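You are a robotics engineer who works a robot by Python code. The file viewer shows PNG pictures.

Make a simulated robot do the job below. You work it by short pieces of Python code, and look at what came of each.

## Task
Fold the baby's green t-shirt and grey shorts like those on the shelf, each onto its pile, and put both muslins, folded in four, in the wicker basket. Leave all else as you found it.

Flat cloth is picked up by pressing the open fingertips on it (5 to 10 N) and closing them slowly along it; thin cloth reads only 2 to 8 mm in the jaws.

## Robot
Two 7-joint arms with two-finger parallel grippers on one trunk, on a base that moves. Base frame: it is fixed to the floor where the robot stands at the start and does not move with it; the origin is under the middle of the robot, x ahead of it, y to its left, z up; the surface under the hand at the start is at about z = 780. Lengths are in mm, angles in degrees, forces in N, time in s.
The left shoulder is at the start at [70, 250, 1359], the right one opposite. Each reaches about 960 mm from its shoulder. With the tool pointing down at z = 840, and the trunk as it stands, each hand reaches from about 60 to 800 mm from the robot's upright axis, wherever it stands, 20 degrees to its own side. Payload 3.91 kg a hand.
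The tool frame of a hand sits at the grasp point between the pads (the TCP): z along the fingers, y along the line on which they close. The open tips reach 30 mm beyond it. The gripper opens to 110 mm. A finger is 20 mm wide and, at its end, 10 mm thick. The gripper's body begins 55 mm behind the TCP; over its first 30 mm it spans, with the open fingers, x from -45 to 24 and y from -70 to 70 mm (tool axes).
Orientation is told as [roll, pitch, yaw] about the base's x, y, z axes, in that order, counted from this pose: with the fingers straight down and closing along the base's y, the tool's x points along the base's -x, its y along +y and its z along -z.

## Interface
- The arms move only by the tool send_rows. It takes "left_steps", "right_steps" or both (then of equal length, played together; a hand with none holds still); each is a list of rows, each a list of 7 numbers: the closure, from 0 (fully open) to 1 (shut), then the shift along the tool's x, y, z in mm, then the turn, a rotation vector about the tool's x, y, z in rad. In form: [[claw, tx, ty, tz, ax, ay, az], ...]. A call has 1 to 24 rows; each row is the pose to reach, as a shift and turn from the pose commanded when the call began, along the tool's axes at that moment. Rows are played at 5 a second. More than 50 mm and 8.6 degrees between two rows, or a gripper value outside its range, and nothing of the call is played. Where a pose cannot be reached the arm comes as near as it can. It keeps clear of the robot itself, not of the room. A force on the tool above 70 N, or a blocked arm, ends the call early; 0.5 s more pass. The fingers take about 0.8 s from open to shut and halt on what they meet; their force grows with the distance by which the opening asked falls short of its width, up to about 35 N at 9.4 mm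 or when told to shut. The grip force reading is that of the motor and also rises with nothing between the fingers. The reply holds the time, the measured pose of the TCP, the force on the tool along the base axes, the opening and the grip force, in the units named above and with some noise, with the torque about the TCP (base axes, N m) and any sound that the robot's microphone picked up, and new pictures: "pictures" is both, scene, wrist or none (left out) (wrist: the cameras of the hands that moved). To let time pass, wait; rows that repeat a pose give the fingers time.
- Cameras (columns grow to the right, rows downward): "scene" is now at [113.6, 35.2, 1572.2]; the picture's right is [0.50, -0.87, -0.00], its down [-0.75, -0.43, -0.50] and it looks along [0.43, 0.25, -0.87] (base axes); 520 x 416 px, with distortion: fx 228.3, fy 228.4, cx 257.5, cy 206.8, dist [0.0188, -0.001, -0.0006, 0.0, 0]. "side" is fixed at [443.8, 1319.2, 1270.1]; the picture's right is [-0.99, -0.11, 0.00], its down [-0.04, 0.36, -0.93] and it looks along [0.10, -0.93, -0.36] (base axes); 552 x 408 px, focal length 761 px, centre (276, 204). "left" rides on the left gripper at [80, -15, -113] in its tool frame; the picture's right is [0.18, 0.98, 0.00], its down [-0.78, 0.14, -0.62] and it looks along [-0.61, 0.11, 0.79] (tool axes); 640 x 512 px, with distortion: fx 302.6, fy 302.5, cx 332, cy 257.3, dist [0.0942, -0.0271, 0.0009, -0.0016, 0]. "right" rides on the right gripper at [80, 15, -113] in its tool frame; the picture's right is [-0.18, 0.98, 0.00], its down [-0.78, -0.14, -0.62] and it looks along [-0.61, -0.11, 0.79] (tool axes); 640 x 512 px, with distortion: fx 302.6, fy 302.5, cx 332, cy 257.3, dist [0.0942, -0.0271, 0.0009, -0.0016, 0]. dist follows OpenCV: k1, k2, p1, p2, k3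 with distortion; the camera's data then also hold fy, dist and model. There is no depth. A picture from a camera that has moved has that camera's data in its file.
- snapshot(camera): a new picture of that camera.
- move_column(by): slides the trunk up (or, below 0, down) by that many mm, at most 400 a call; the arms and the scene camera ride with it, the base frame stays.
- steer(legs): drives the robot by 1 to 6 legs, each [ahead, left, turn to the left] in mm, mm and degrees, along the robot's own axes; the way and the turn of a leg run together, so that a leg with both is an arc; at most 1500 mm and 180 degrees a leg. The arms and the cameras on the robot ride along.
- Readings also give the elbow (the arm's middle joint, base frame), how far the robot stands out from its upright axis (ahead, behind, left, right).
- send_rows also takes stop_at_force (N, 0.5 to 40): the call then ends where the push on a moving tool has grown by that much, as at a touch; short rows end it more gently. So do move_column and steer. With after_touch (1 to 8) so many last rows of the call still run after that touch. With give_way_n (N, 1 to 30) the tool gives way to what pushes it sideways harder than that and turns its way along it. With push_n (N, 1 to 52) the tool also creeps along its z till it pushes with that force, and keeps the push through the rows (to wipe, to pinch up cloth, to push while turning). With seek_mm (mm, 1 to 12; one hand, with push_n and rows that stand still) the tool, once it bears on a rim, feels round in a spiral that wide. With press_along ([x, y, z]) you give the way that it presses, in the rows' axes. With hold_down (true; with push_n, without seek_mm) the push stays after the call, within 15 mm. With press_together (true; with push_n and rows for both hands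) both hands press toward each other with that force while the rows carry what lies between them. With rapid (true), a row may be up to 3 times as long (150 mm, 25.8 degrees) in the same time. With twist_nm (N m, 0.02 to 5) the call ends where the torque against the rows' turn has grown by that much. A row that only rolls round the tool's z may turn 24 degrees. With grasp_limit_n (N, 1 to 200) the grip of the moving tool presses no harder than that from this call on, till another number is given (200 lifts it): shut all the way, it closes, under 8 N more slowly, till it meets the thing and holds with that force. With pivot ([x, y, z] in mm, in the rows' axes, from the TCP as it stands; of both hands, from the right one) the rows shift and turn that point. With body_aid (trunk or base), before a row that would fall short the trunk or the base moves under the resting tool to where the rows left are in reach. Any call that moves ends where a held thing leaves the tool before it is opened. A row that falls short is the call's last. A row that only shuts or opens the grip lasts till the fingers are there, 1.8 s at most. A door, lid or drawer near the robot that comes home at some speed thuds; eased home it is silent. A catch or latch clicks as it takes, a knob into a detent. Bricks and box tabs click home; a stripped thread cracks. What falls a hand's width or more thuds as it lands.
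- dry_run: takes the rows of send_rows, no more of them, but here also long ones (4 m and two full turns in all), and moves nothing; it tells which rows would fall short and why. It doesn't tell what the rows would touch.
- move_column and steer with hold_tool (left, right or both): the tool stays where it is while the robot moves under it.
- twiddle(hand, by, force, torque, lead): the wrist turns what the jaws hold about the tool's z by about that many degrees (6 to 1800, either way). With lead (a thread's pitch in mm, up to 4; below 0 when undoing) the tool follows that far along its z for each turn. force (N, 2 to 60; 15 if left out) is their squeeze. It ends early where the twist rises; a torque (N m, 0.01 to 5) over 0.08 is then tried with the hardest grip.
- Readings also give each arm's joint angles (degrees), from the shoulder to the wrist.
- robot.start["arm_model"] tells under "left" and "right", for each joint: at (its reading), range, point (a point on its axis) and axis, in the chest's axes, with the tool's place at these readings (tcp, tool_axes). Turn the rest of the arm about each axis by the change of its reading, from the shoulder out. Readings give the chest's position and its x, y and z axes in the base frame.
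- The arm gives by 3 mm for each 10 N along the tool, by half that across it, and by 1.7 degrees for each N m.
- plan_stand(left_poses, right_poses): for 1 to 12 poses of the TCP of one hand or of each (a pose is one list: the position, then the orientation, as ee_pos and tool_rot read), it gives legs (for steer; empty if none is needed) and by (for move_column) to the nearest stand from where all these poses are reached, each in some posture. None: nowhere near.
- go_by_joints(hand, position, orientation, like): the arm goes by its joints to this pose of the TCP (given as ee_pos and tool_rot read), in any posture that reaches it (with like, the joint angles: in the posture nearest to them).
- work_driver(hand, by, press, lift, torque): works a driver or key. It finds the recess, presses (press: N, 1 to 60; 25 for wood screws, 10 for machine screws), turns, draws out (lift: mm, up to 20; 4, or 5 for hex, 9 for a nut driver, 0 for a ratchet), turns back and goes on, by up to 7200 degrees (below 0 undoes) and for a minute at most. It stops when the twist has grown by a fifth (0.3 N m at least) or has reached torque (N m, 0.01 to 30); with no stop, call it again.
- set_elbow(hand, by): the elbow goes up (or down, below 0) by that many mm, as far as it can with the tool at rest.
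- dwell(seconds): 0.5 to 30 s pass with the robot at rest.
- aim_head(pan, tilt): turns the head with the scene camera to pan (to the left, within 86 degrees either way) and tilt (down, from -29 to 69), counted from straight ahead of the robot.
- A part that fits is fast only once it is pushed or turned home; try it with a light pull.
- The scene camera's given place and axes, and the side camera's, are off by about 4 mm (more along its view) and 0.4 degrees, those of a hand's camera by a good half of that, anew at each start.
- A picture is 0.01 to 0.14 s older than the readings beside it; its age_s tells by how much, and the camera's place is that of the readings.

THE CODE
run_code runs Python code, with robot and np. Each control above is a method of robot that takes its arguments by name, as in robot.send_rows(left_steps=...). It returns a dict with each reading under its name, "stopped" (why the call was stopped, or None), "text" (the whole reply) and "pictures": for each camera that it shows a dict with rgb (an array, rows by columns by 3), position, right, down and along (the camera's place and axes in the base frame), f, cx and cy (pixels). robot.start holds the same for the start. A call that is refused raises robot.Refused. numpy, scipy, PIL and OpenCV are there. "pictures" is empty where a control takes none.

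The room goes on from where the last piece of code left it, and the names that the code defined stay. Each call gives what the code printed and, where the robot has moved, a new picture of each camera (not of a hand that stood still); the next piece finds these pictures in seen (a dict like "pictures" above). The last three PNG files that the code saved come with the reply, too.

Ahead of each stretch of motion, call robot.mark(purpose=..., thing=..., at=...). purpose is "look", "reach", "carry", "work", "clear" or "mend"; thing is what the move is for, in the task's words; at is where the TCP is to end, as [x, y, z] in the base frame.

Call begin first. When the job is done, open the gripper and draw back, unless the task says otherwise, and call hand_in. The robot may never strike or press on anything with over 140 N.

Request:
begin()

```text
The code runs in /workdir/runs/start0.
t: 0.0
left_ee_pos: [507.9, 407.2, 972.7]
left_tool_rot: [0.1, 0.2, 0.0]
left_force: [0.0, 0.0, 0.0]
left_wrist_torque: [0.0, 0.0, 0.0]
left_grip_width: 110.0
left_grip_force: 0.0
left_joint angles: [18.5, 51.2, -23.7, 105.1, 54.3, -98.6, 26.8]
left_elbow: [169.0, 557.0, 1121.9]
right_ee_pos: [501.8, -25.0, 935.5]
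right_tool_rot: [-0.3, 0.0, -0.4]
right_force: [0.0, 0.0, 0.0]
right_wrist_torque: [0.0, 0.0, 0.0]
right_grip_width: 110.0
right_grip_force: 0.0
right_joint angles: [44.9, 18.8, -69.0, 97.9, 48.1, -97.8, 68.4]
right_elbow: [346.0, -361.0, 1092.1]
trunk travel left (down, up): [-794.0, 146.0]
robot x, y, heading: [-0.8, -1.2, 0.1]
stands out: [560.0, 290.0, 640.0, 430.0]
chest position: [4.6, 1.8, 1358.9]
chest axes: [[1.0, 0.0, -0.0033], [0.0, 1.0, -0.0012], [0.0033, 0.0012, 1.0]]
head pan, tilt: [29.7, 60.1]
at 0 s; pictures: scene, right, left, side
```

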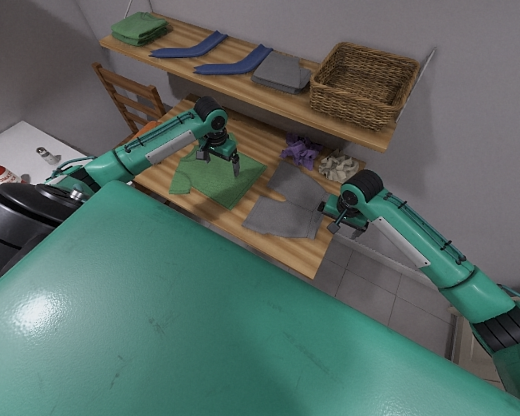

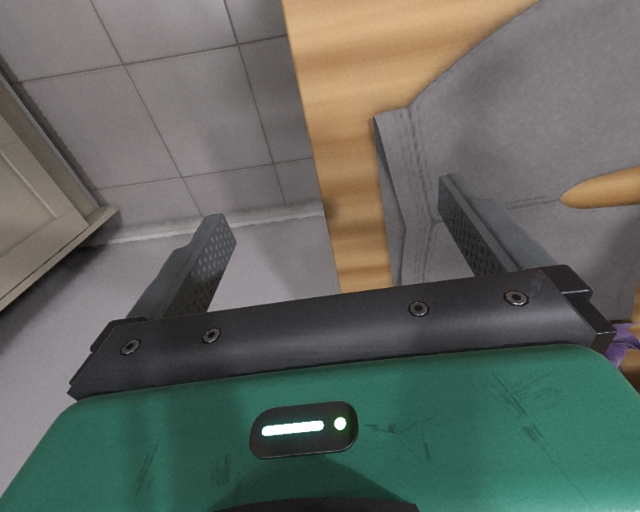

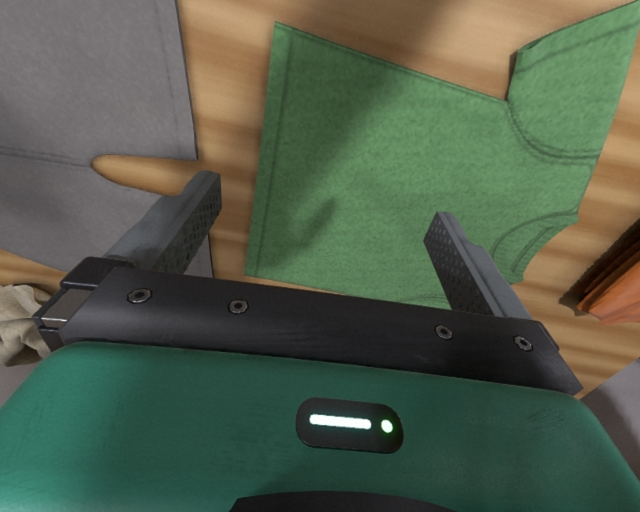

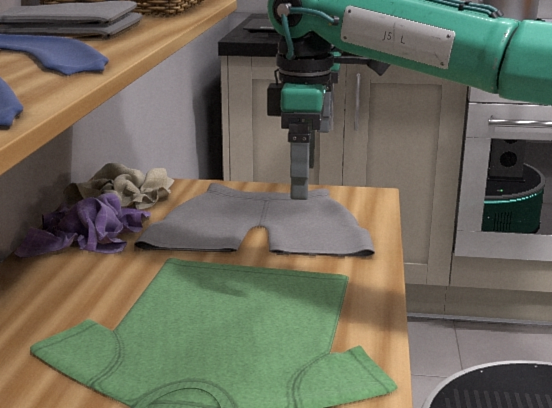

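```python
from PIL import Image
import cv2, json
print(robot.start.keys())
P=robot.start['pictures']
for k,v in P.items():
    print(k,{a:(b if a!='rgb' else b.shape) for a,b in v.items()})
def up(pic,name,box=None,s=3):
    im=Image.fromarray(pic['rgb'].astype(np.uint8))
    if box: im=im.crop(box)
    im=im.resize((int(im.width*s),int(im.height*s)),Image.LANCZOS); im.save(name)
up(P['scene'],'a.png',(80,0,440,290),4)
up(P['side'],'b.png',None,2.5)
print(robot.start['arm_model'])
print([m for m in dir(robot) if not m.startswith('_')])
```

```text
dict_keys(['stopped', 'text', 't', 'left_ee_pos', 'left_tool_rot', 'left_force', 'left_wrist_torque', 'left_grip_width', 'left_grip_force', 'left_joint angles', 'left_elbow', 'right_ee_pos', 'right_tool_rot', 'right_force', 'right_wrist_torque', 'right_grip_width', 'right_grip_force', 'right_joint angles', 'right_elbow', 'trunk travel left (down, up)', 'robot x, y, heading', 'stands out', 'chest position', 'chest axes', 'head pan, tilt', 'pictures', 'arm_model'])
scene {'position': array([ 113.6,   35.2, 1572.2]), 'right': array([ 4.954e-01, -8.686e-01, -6.000e-04]), 'down': array([-0.7546, -0.4301, -0.4956]), 'along': array([ 0.4303,  0.246 , -0.8685]), 'f': 228.3, 'cx': 257.5, 'cy': 206.8, 'fy': 228.4, 'dist': array([ 0.0188, -0.001 , -0.0006,  0.    ,  0.    ]), 'model': 'radial', 'age_s': 0.027, 'rgb': (416, 520, 3)}
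right {'position': array([ 421.8,   -8.8, 1049.4]), 'right': array([ 0.1853,  0.9827, -0.0066]), 'down': array([ 0.7751, -0.1419,  0.6158]), 'along': array([ 0.6042, -0.1192, -0.7879]), 'f': 302.6, 'cx': 332.0, 'cy': 257.3, 'fy': 302.5, 'dist': array([ 0.0942, -0.0271,  0.0009, -0.0016,  0.    ]), 'model': 'radial', 'age_s': 0.019, 'rgb': (512, 640, 3)}
left {'position': array([ 427.7,  391.7, 1085.5]), 'right': array([-0.1779,  0.984 ,  0.0011]), 'down': array([0.7776, 0.1399, 0.6131]), 'along': array([ 0.6031,  0.1099, -0.7901]), 'f': 302.6, 'cx': 332.0, 'cy': 257.3, 'fy': 302.5, 'dist': array([ 0.0942, -0.0271,  0.0009, -0.0016,  0.    ]), 'model': 'radial', 'age_s': 0.025, 'rgb': (512, 640, 3)}
side {'position': array([ 443.8, 1319.2, 1270.1]), 'right': array([-0.9942, -0.1079,  0.    ]), 'down': array([-0.0388,  0.3579, -0.9329]), 'along': array([ 0.1007, -0.9275, -0.36  ]), 'f': 761.3, 'cx': 276.0, 'cy': 204.0, 'age_s': 0.079, 'rgb': (408, 552, 3)}
{'left': {'at': [18.52, 51.21, -23.7, 105.09, 54.28, -98.59, 26.78], 'range': [[-66.0, 170.0], [-23.0, 147.0], [-147.0, 147.0], [2.0, 144.0], [-164.0, 164.0], [-115.0, 115.0], [-172.0, 172.0]], 'point': [[65.5, 172.7, 0.8], [65.5, 248.3, 0.9], [89.6, 341.9, -70.2], [165.2, 555.4, -236.2], [278.6, 516.3, -229.8], [500.5, 404.0, -191.8], [500.7, 404.2, -246.8]], 'axis': [[0.0, -1.0, -0.0012], [0.9472, -0.0004, 0.3207], [-0.2009, -0.7802, 0.5924], [-0.1518, -0.5726, -0.8056], [-0.8821, 0.4462, -0.1509], [-0.4506, -0.8927, -0.0053], [-0.0037, -0.0041, 1.0]], 'slides': [False, False, False, False, False, False, False], 'tcp': [501.2, 404.8, -381.8], 'tool_axes': [[-1.0, 0.0, -0.0037], [0.0, 1.0, 0.0041], [0.0037, 0.0041, -1.0]]}, 'right': {'at': [44.87, 18.82, -68.96, 97.92, 48.1, -97.76, 68.42], 'range': [[-66.0, 170.0], [-23.0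, 147.0], [-147.0, 147.0], [2.0, 144.0], [-164.0, 164.0], [-115.0, 115.0], [-172.0, 172.0]], 'point': [[65.5, -176.1, 0.3], [65.5, -251.7, 0.2], [145.9, -290.3, -80.0], [342.9, -362.8, -266.5], [401.2, -257.9, -263.7], [494.3, -26.6, -230.0], [494.7, -26.7, -285.0]], 'axis': [[0.0, -1.0, -0.0012], [-0.7063, 0.0009, -0.7079], [0.67, -0.3218, -0.6689], [0.5772, -0.3407, 0.7421], [0.37, 0.9193, 0.1342], [0.9273, -0.3743, 0.0068], [0.006, -0.0034, -1.0]], 'slides': [False, False, False, False, False, False, False], 'tcp': [495.5, -27.2, -420.0], 'tool_axes': [[-1.0, 0.007, -0.006], [0.007, 1.0, -0.0033], [0.006, -0.0034, -1.0]]}}
['Refused', 'start']
at 0 s; pictures: a.png, b.png
```

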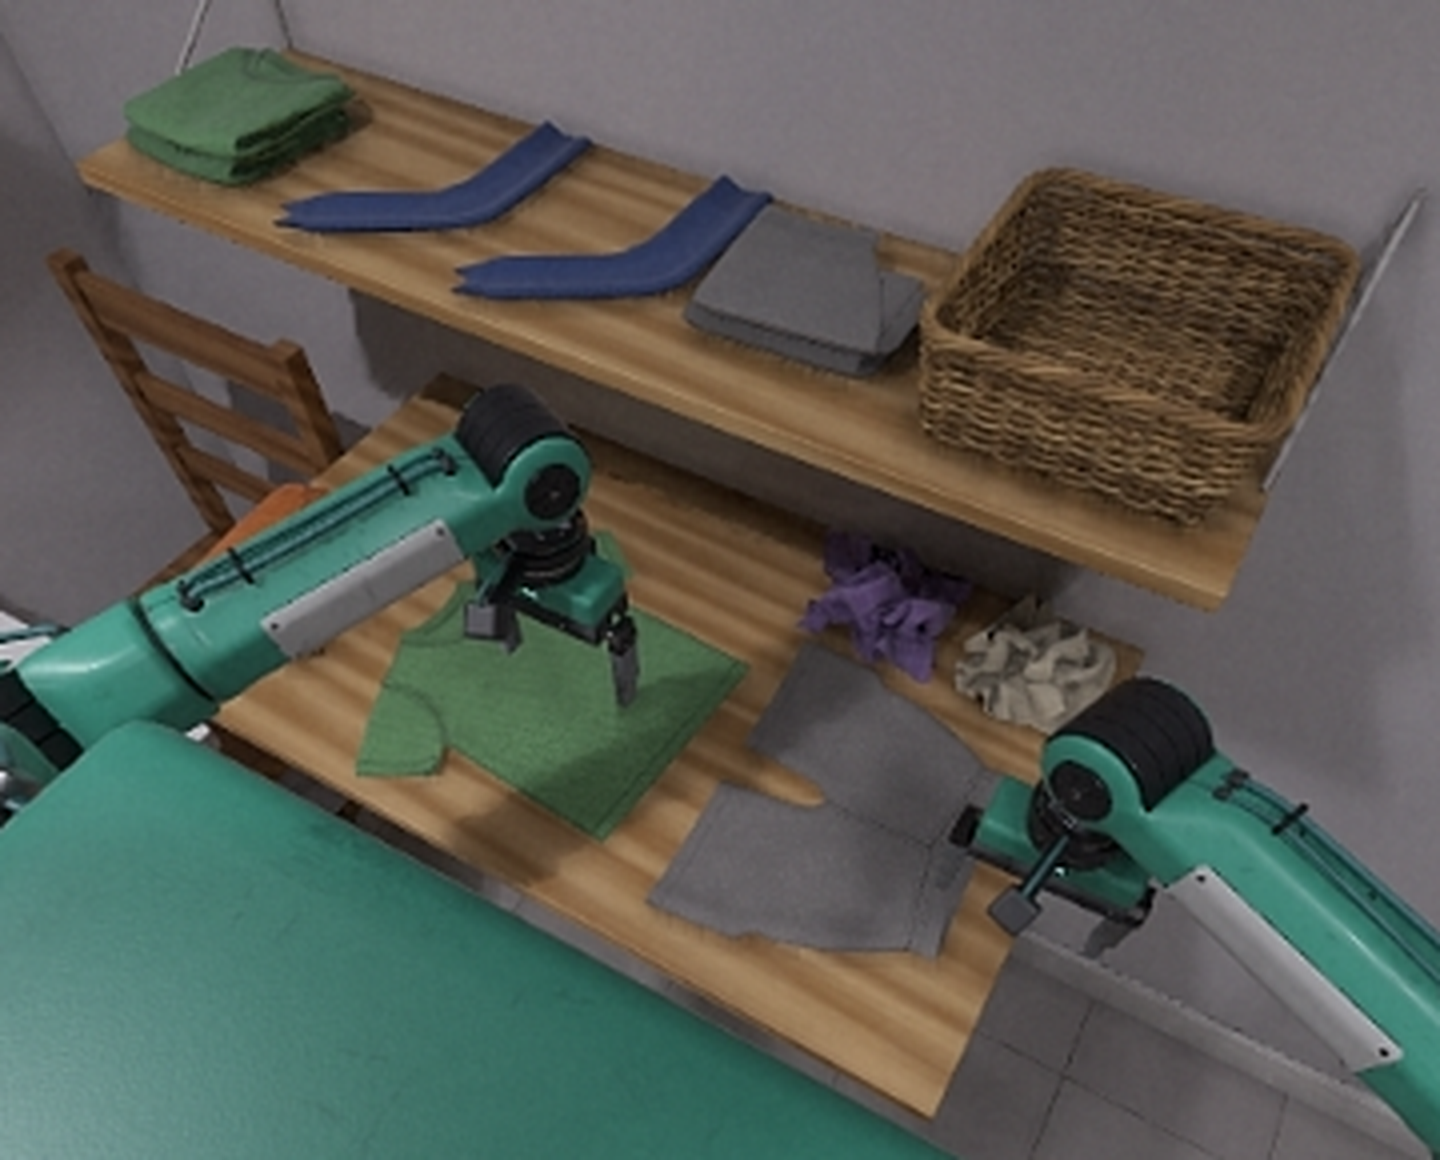

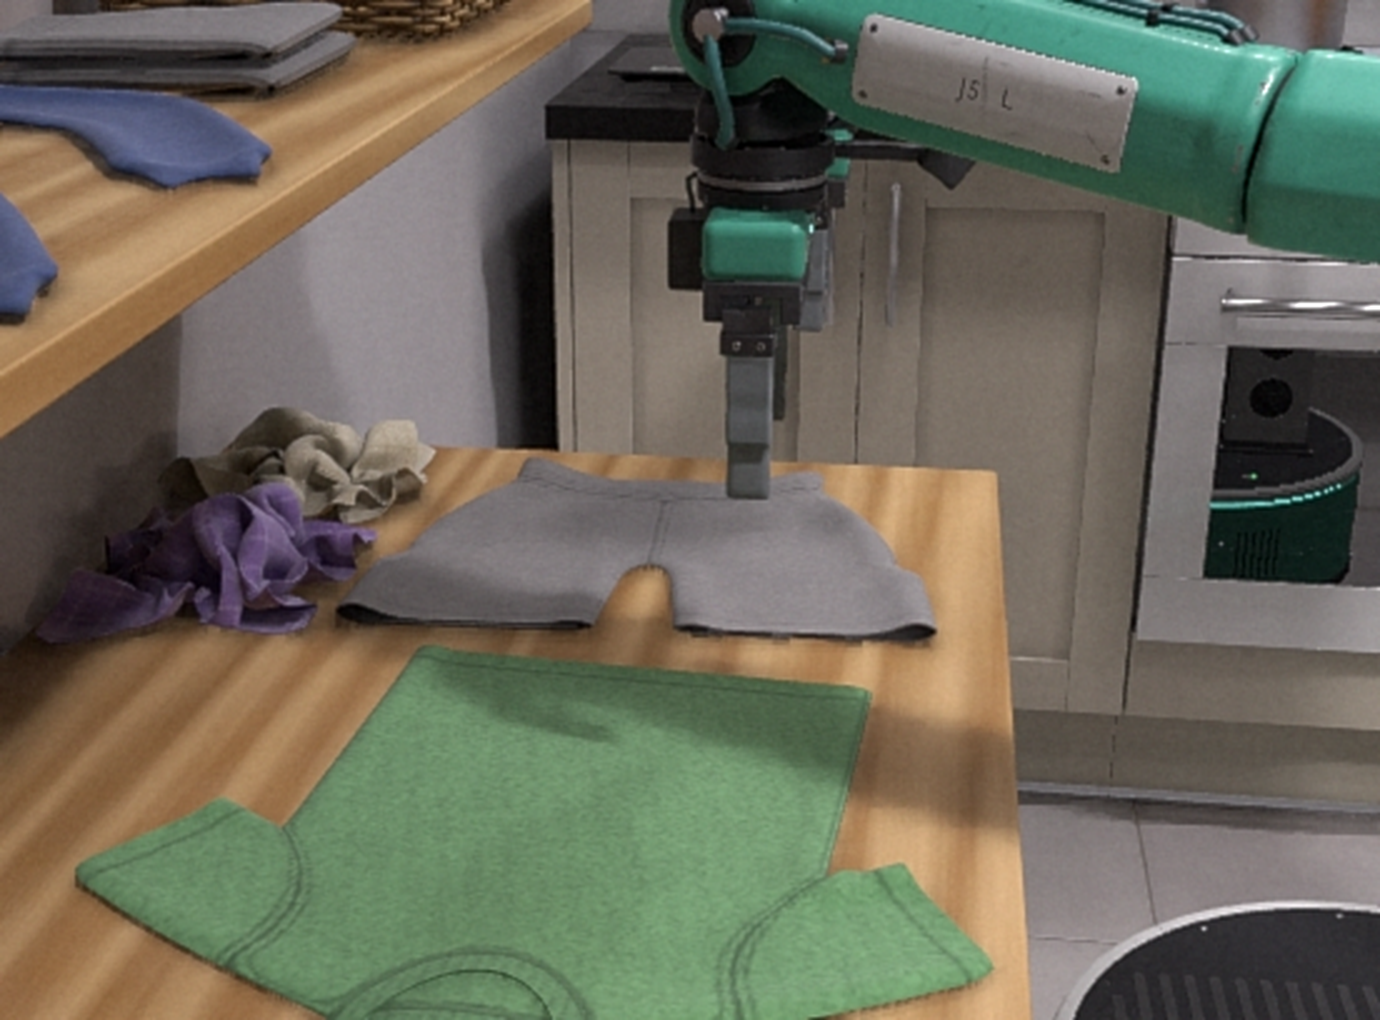

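```python
from scipy.spatial.transform import Rotation as Rot
from PIL import ImageDraw
def proj(pic,X):
    X=np.asarray(X,float); d=X-pic['position']
    z=d@pic['along']; x=(d@pic['right'])/z; y=(d@pic['down'])/z
    if pic.get('dist') is not None:
        k1,k2,p1,p2,k3=pic['dist']; r2=x*x+y*y; g=1+k1*r2+k2*r2**2+k3*r2**3
        x,y=x*g+2*p1*x*y+p2*(r2+2*x*x), y*g+p1*(r2+2*y*y)+2*p2*x*y
    return np.stack([pic['f']*x+pic['cx'],pic.get('fy',pic['f'])*y+pic['cy']],-1)
def ray(pic,u,v):
    K=np.array([[pic['f'],0,pic['cx']],[0,pic.get('fy',pic['f']),pic['cy']],[0,0,1]])
    D=np.array(pic['dist'],float) if pic.get('dist') is not None else np.zeros(5)
    x,y=cv2.undistortPointsIter(np.array([[[u,v]]],float),K,D,None,None,(3,50,1e-9))[0,0]
    d=pic['along']+x*pic['right']+y*pic['down']; return d/np.linalg.norm(d)
def bp(pic,u,v,z=780):
    d=ray(pic,u,v); t=(z-pic['position'][2])/d[2]; return pic['position']+t*d
def tri(*obs):
    A=np.zeros((3,3));b=np.zeros(3);L=[]
    for pic,u,v in obs:
        d=ray(pic,u,v);M=np.eye(3)-np.outer(d,d);A+=M;b+=M@pic['position'];L.append((M,pic['position']))
    X=np.linalg.solve(A,b); return X.round(1),[round(float(np.linalg.norm(M@(X-p))),1) for M,p in L]
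def ortho(pic,z,xr,yr,s=1.5,name=None,grid=50):
    # picture: up = +x, left = +y
    xs=np.arange(xr[1],xr[0],-1/s); ys=np.arange(yr[1],yr[0],-1/s)
    Y,X=np.meshgrid(ys,xs); W=np.stack([X,Y,np.full_like(X,z)],-1)
    uv=proj(pic,W).astype(np.float32)
    d=W-pic['position']; zz=d@pic['along']
    bad=(zz<=0)|(np.hypot(d@pic['right'],d@pic['down'])>1.7*zz)
    uv[bad]=-10
    im=cv2.remap(pic['rgb'].astype(np.uint8),uv[...,0],uv[...,1],cv2.INTER_CUBIC)
    if name:
        I=Image.fromarray(im); D=ImageDraw.Draw(I,'RGBA')
        if grid:
          for x in range(int(np.ceil(xr[0]/grid)*grid),int(xr[1])+1,grid):
            D.line([(0,(xr[1]-x)*s),(I.width,(xr[1]-x)*s)],fill=(255,255,255,60)); D.text((2,(xr[1]-x)*s),str(x),fill=(255,255,0,255))
          for y in range(int(np.ceil(yr[0]/grid)*grid),int(yr[1])+1,grid):
            D.line([((yr[1]-y)*s,0),((yr[1]-y)*s,I.height)],fill=(255,255,255,60)); D.text(((yr[1]-y)*s+2,2),str(y),fill=(255,255,0,255))
        I.save(name)
    return im
def snap(cam,n=1):
    ps=[robot.snapshot(camera=cam)['pictures'][cam] for _ in range(n)]
    p=dict(ps[-1]); p['rgb']=np.mean([q['rgb'].astype(float) for q in ps],0).round().astype(np.uint8); return p
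S0=snap('scene',6); D0=snap('side',4)
ortho(S0,780,(250,1050),(-100,1000),1.2,'a.png')
ortho(D0,780,(250,1050),(-100,1000),1.2,'b.png')
up(S0,'c.png',(100,0,330,110),7)
```

```text
at 0 s; pictures: a.png, b.png, c.png
```

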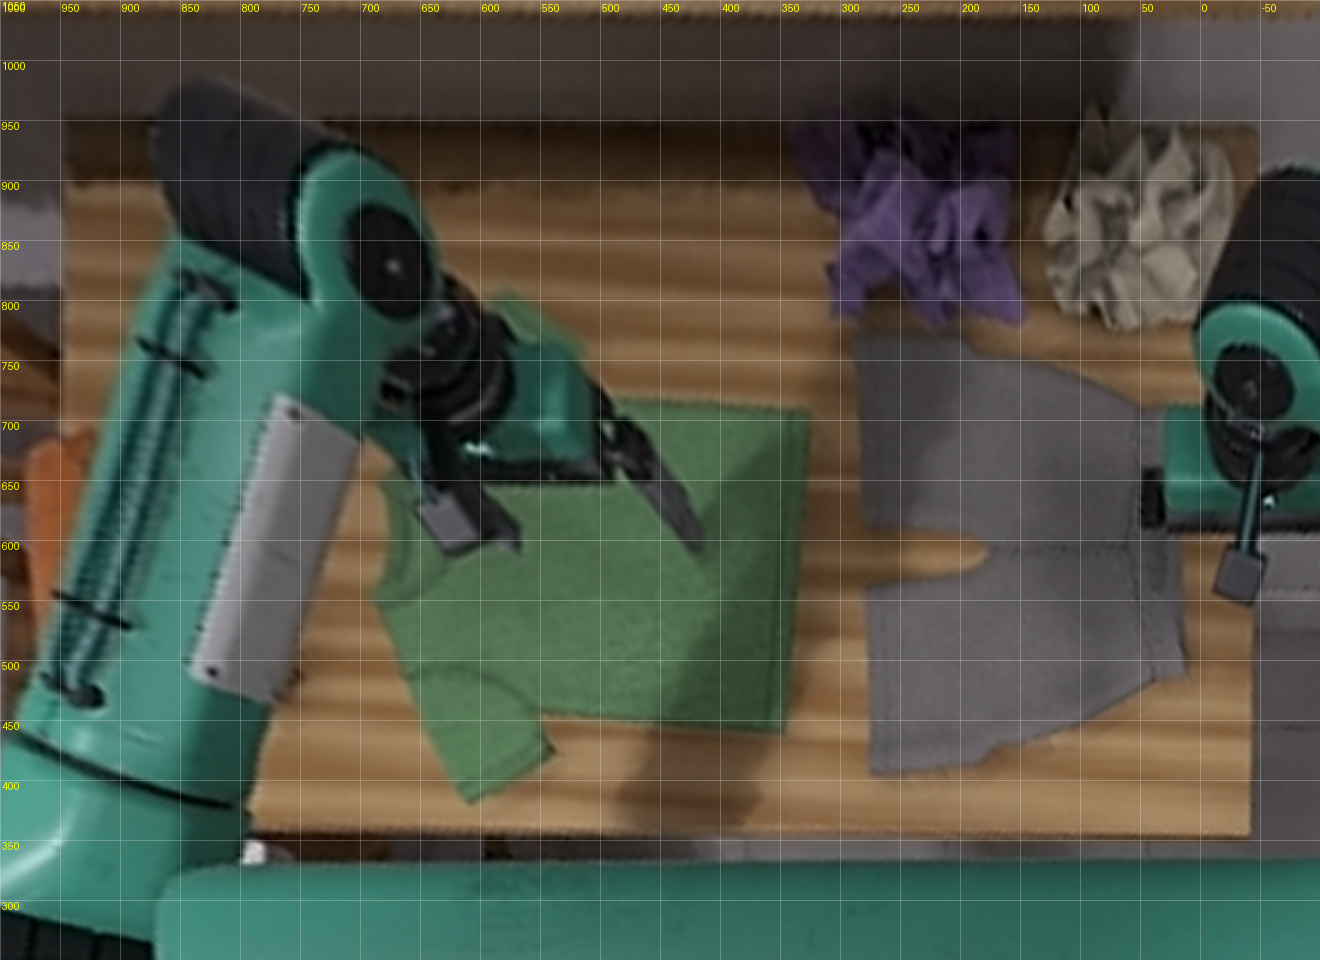

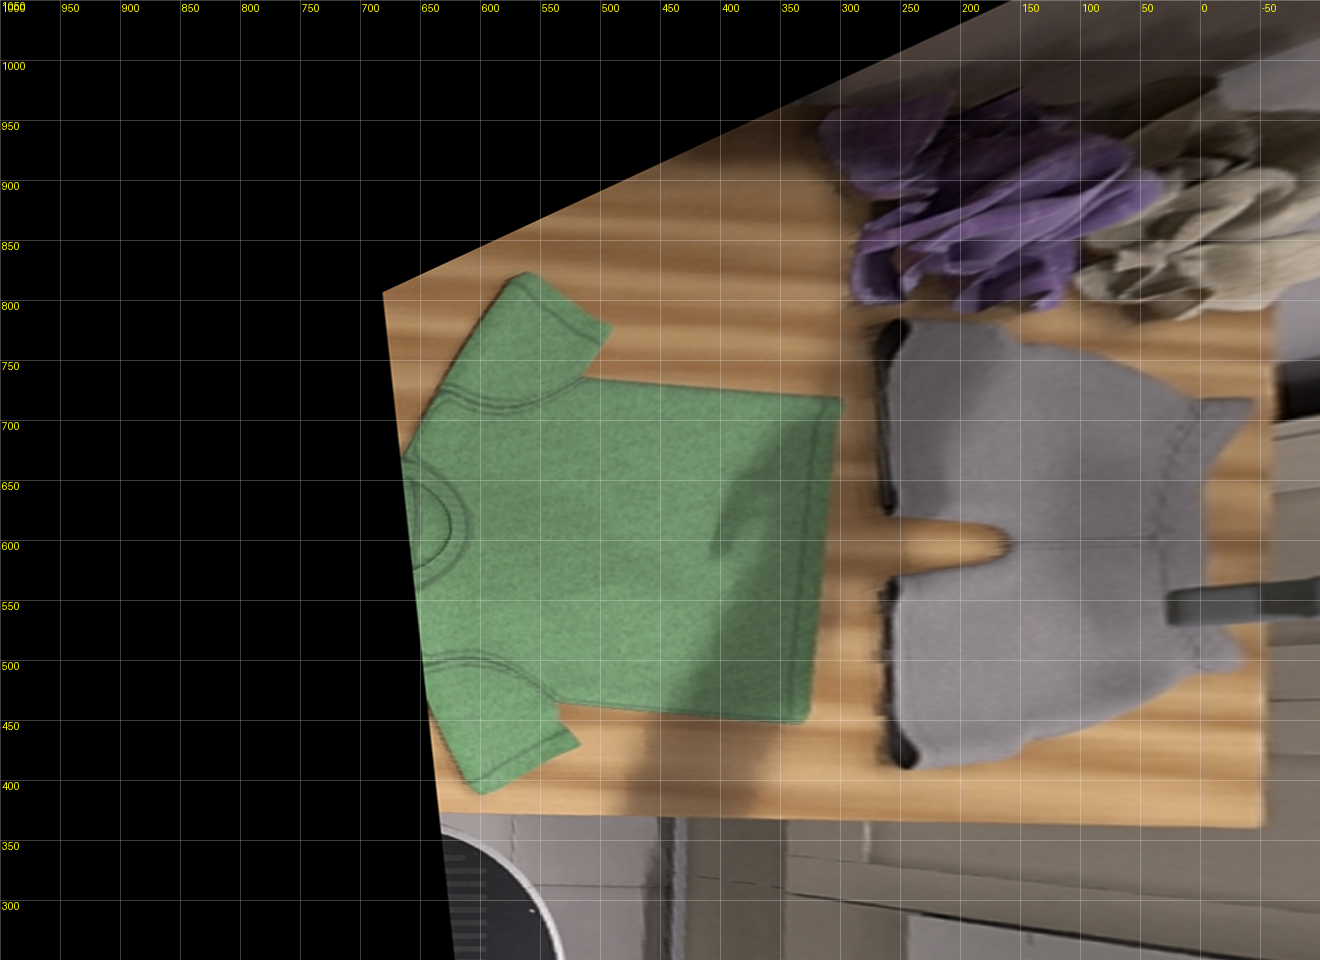

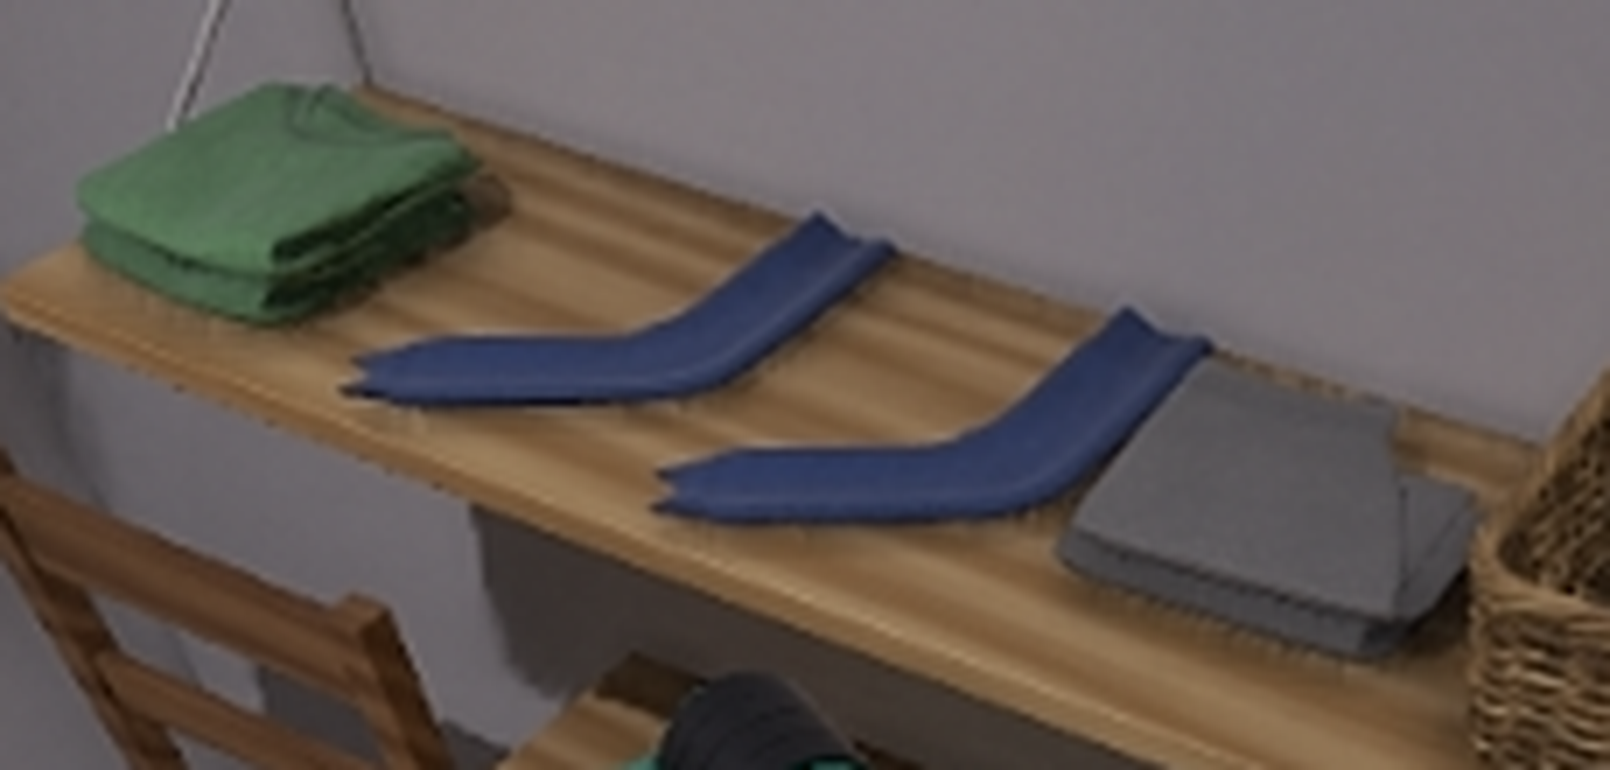

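```python
up(D0,'a.png',(0,0,260,180),6)
up(S0,'b.png',(230,25,450,170),7)
print(tri((S0,193.6,72.4),(D0,105,72)))
print(tri((S0,193.8,67.5),(D0,69,74)))
print(tri((S0,384.5,149),(D0,236,0)))
print('shirt corner',tri((S0,80+748/4,665/4),(D0,425/2.5,646/2.5)), tri((S0,80+603/4,838/4),(D0,870/2.5,690/2.5)))
print('table corner',tri((S0,80+933/4,1115/4),(D0,997/2.5,471/2.5)))
```

```text
(array([ 685.6,  609.9, 1122.8]), [2.1, 2.1])
(array([ 712.8,  629.7, 1122.5]), [4.2, 4.2])
(array([ 660.2,  -41.6, 1120.7]), [3.1, 3.1])
shirt corner (array([705.9, 323.1, 788.3]), [4.2, 4.2]) (array([444.1, 343.5, 785. ]), [3.2, 3.2])
table corner (array([357.7, -43. , 781.7]), [2.0, 2.0])
at 0 s; pictures: a.png, b.png
```

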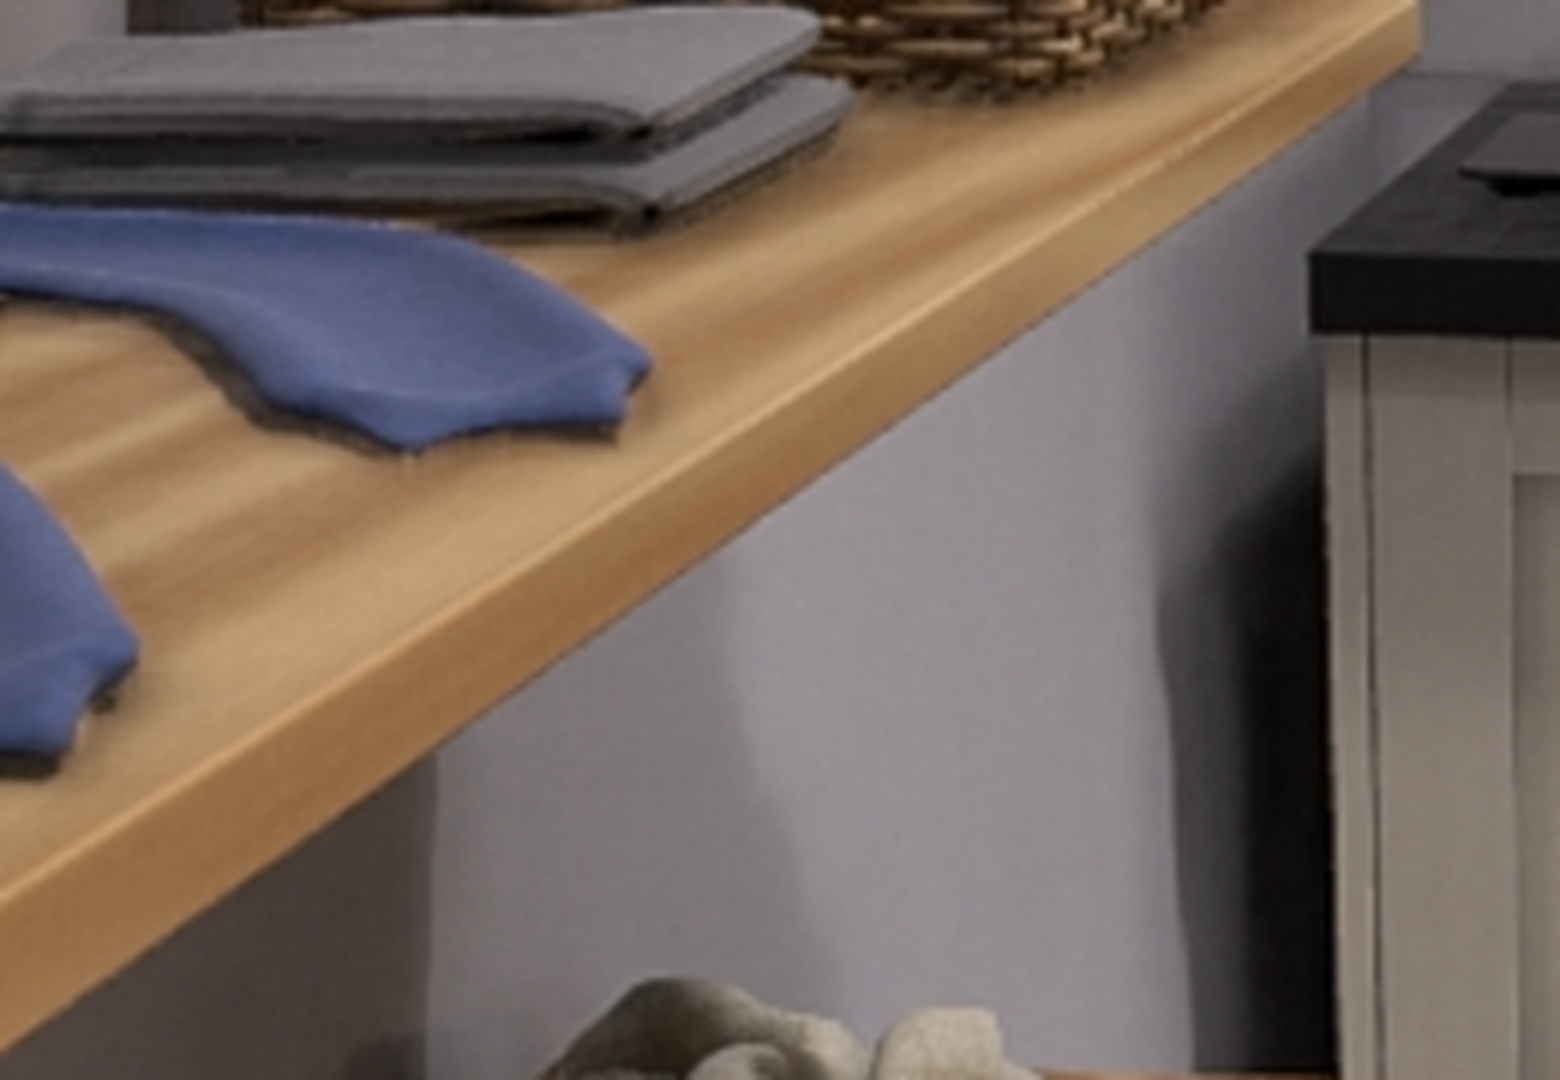

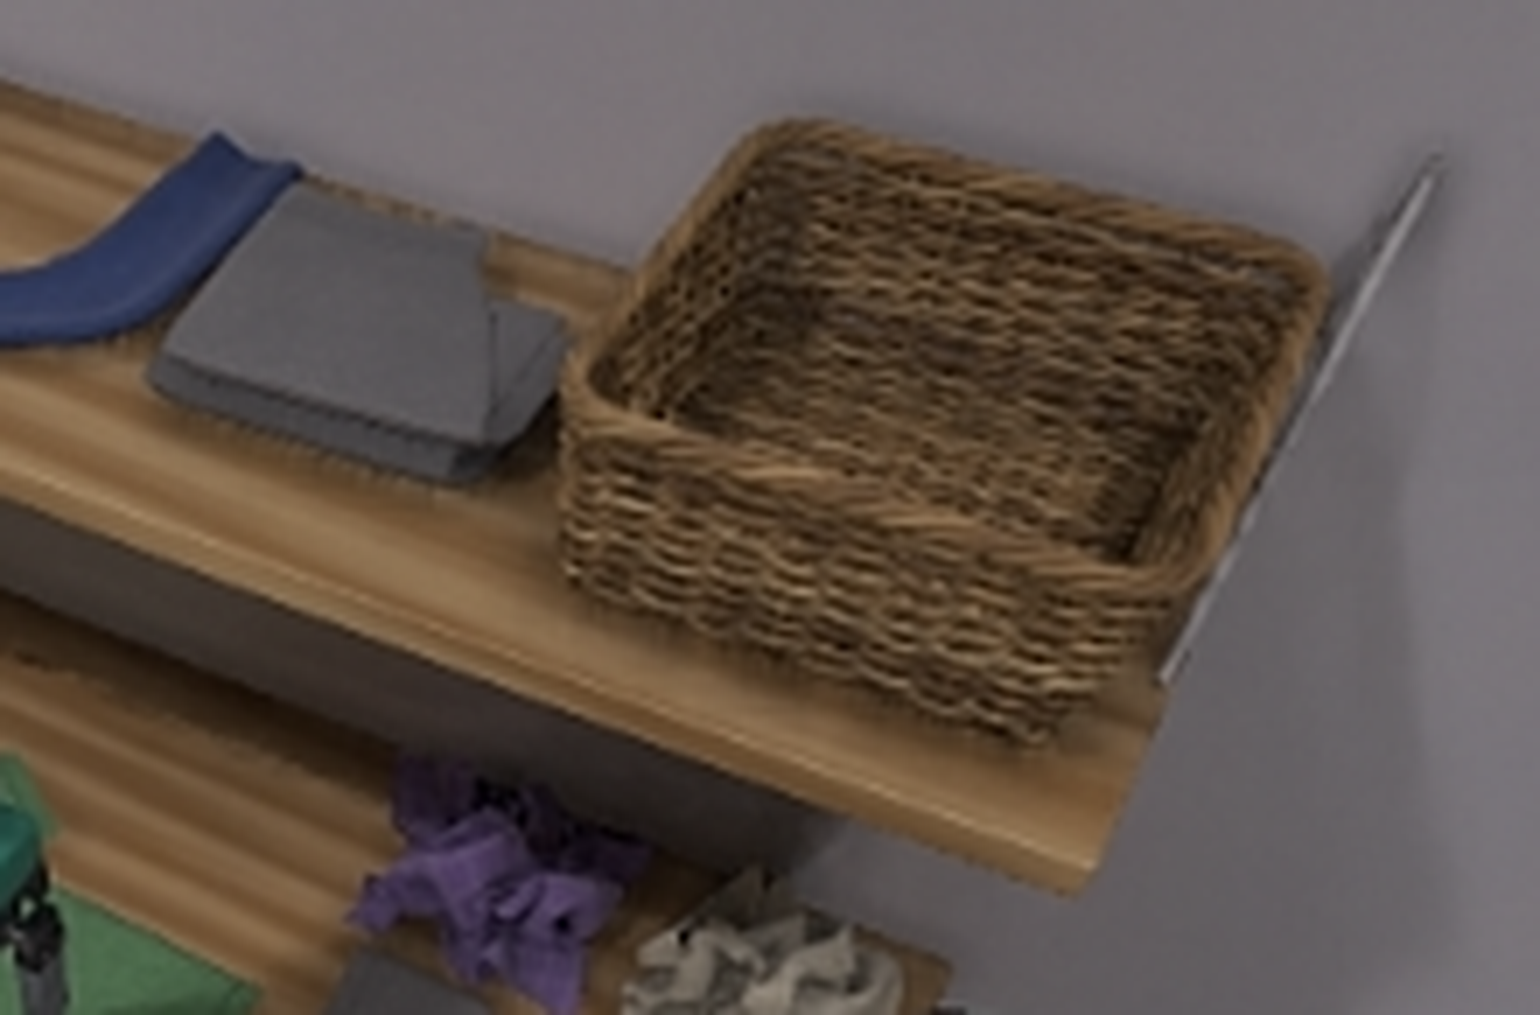

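```python
ortho(S0,1120,(600,1050),(-100,1350),1.0,'a.png')
ortho(S0,1150,(600,1050),(200,700),2.5,'b.png')
ortho(S0,1170,(600,1050),(800,1300),2.5,'c.png')
print(tri((S0,230+487/7,25+440/7),(D0,815/6,15/6)))
print(tri((S0,230+155/7,25+352/7),(D0,640/6,115/6)))
```

```text
(array([ 754.5,  252.2, 1146.4]), [4.0, 4.0])
(array([ 744. ,  413.7, 1144.1]), [4.8, 4.8])
at 0 s; pictures: a.png, b.png, c.png
```

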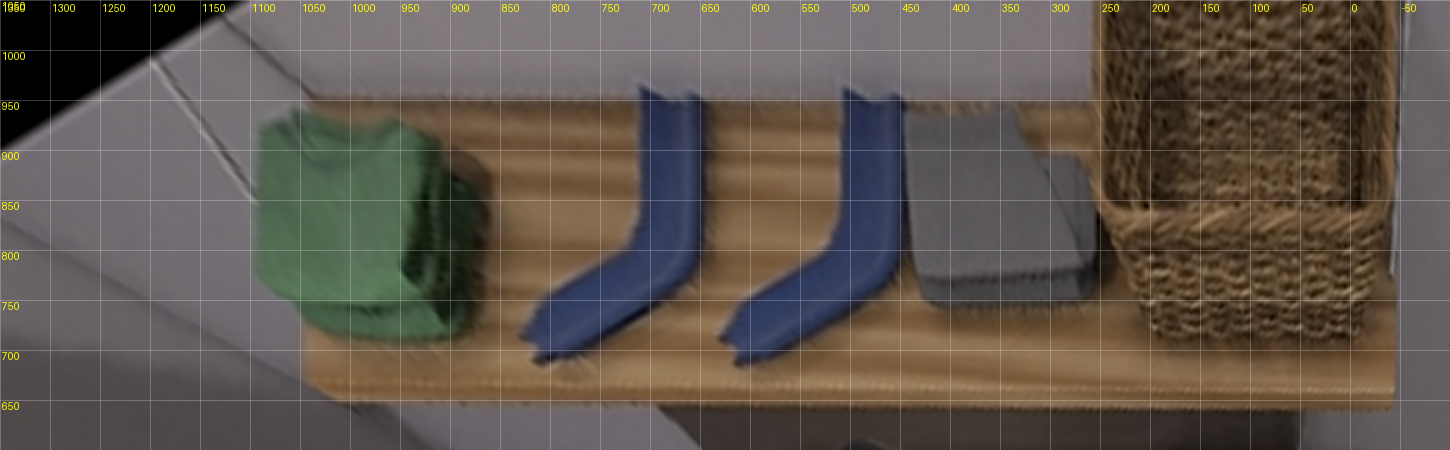

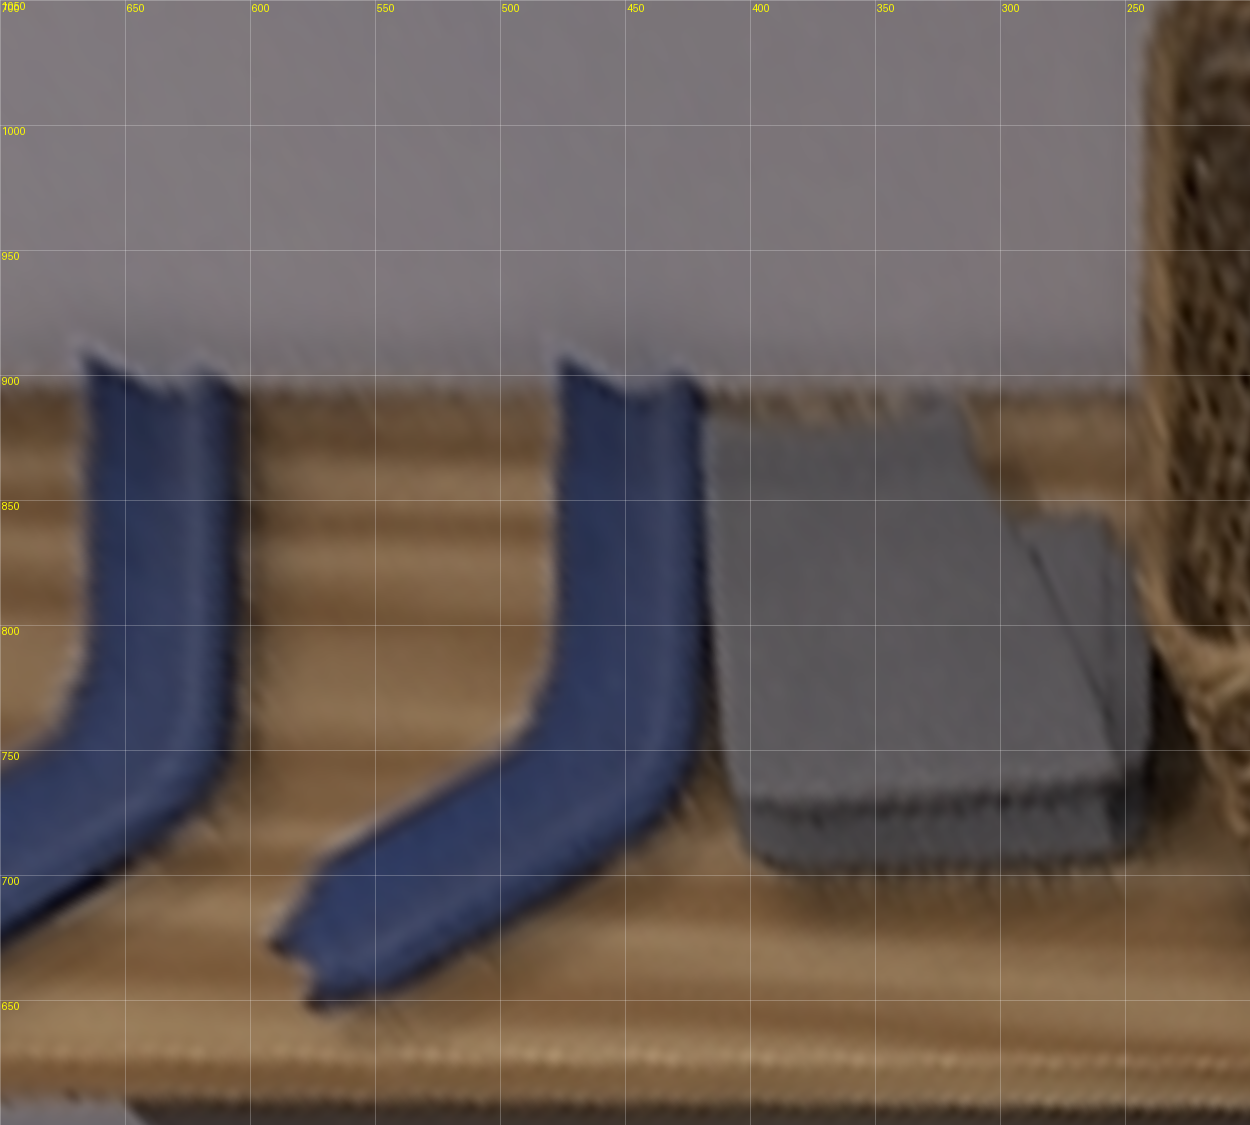

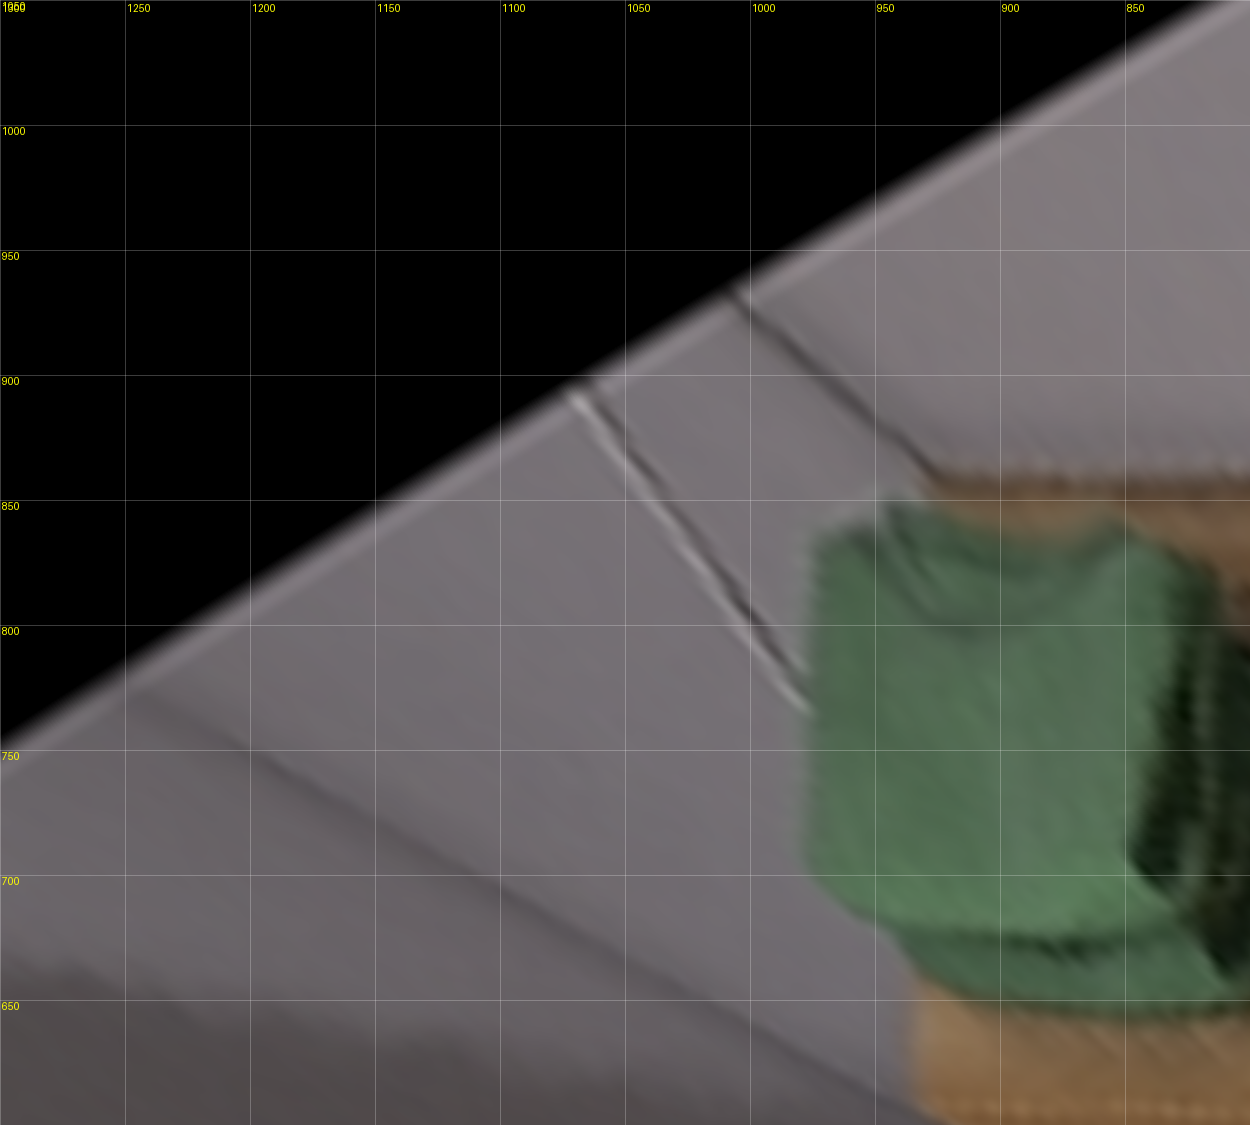

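```python
up(S0,'a.png',(0,40,200,240),6)
for z in (450,750,900):
    print(z,[bp(S0,*p,z).round() for p in [(23,121),(90,158),(0,133),(45,155),(5,175)]])
print('chair',[bp(S0,*p,900).round() for p in [(96,64),(152,87)]])
ortho(P['left'],785,(380,900),(200,800),2,'b.png')
ortho(P['right'],785,(380,900),(-100,400),2,'c.png')
```

```text
450 [array([ 455., 2126.,  450.]), array([ 451., 1457.,  450.]), array([ 306., 2146.,  450.]), array([ 328., 1720.,  450.]), array([ 108., 1780.,  450.])]
750 [array([ 364., 1567.,  750.]), array([ 361., 1077.,  750.]), array([ 254., 1582.,  750.]), array([ 270., 1269.,  750.]), array([ 109., 1314.,  750.])]
900 [array([ 318., 1288.,  900.]), array([316., 887., 900.]), array([ 229., 1300.,  900.]), array([ 242., 1044.,  900.]), array([ 110., 1081.,  900.])]
chair [array([ 769., 1366.,  900.]), array([769., 989., 900.])]
at 0 s; pictures: a.png, b.png, c.png
```

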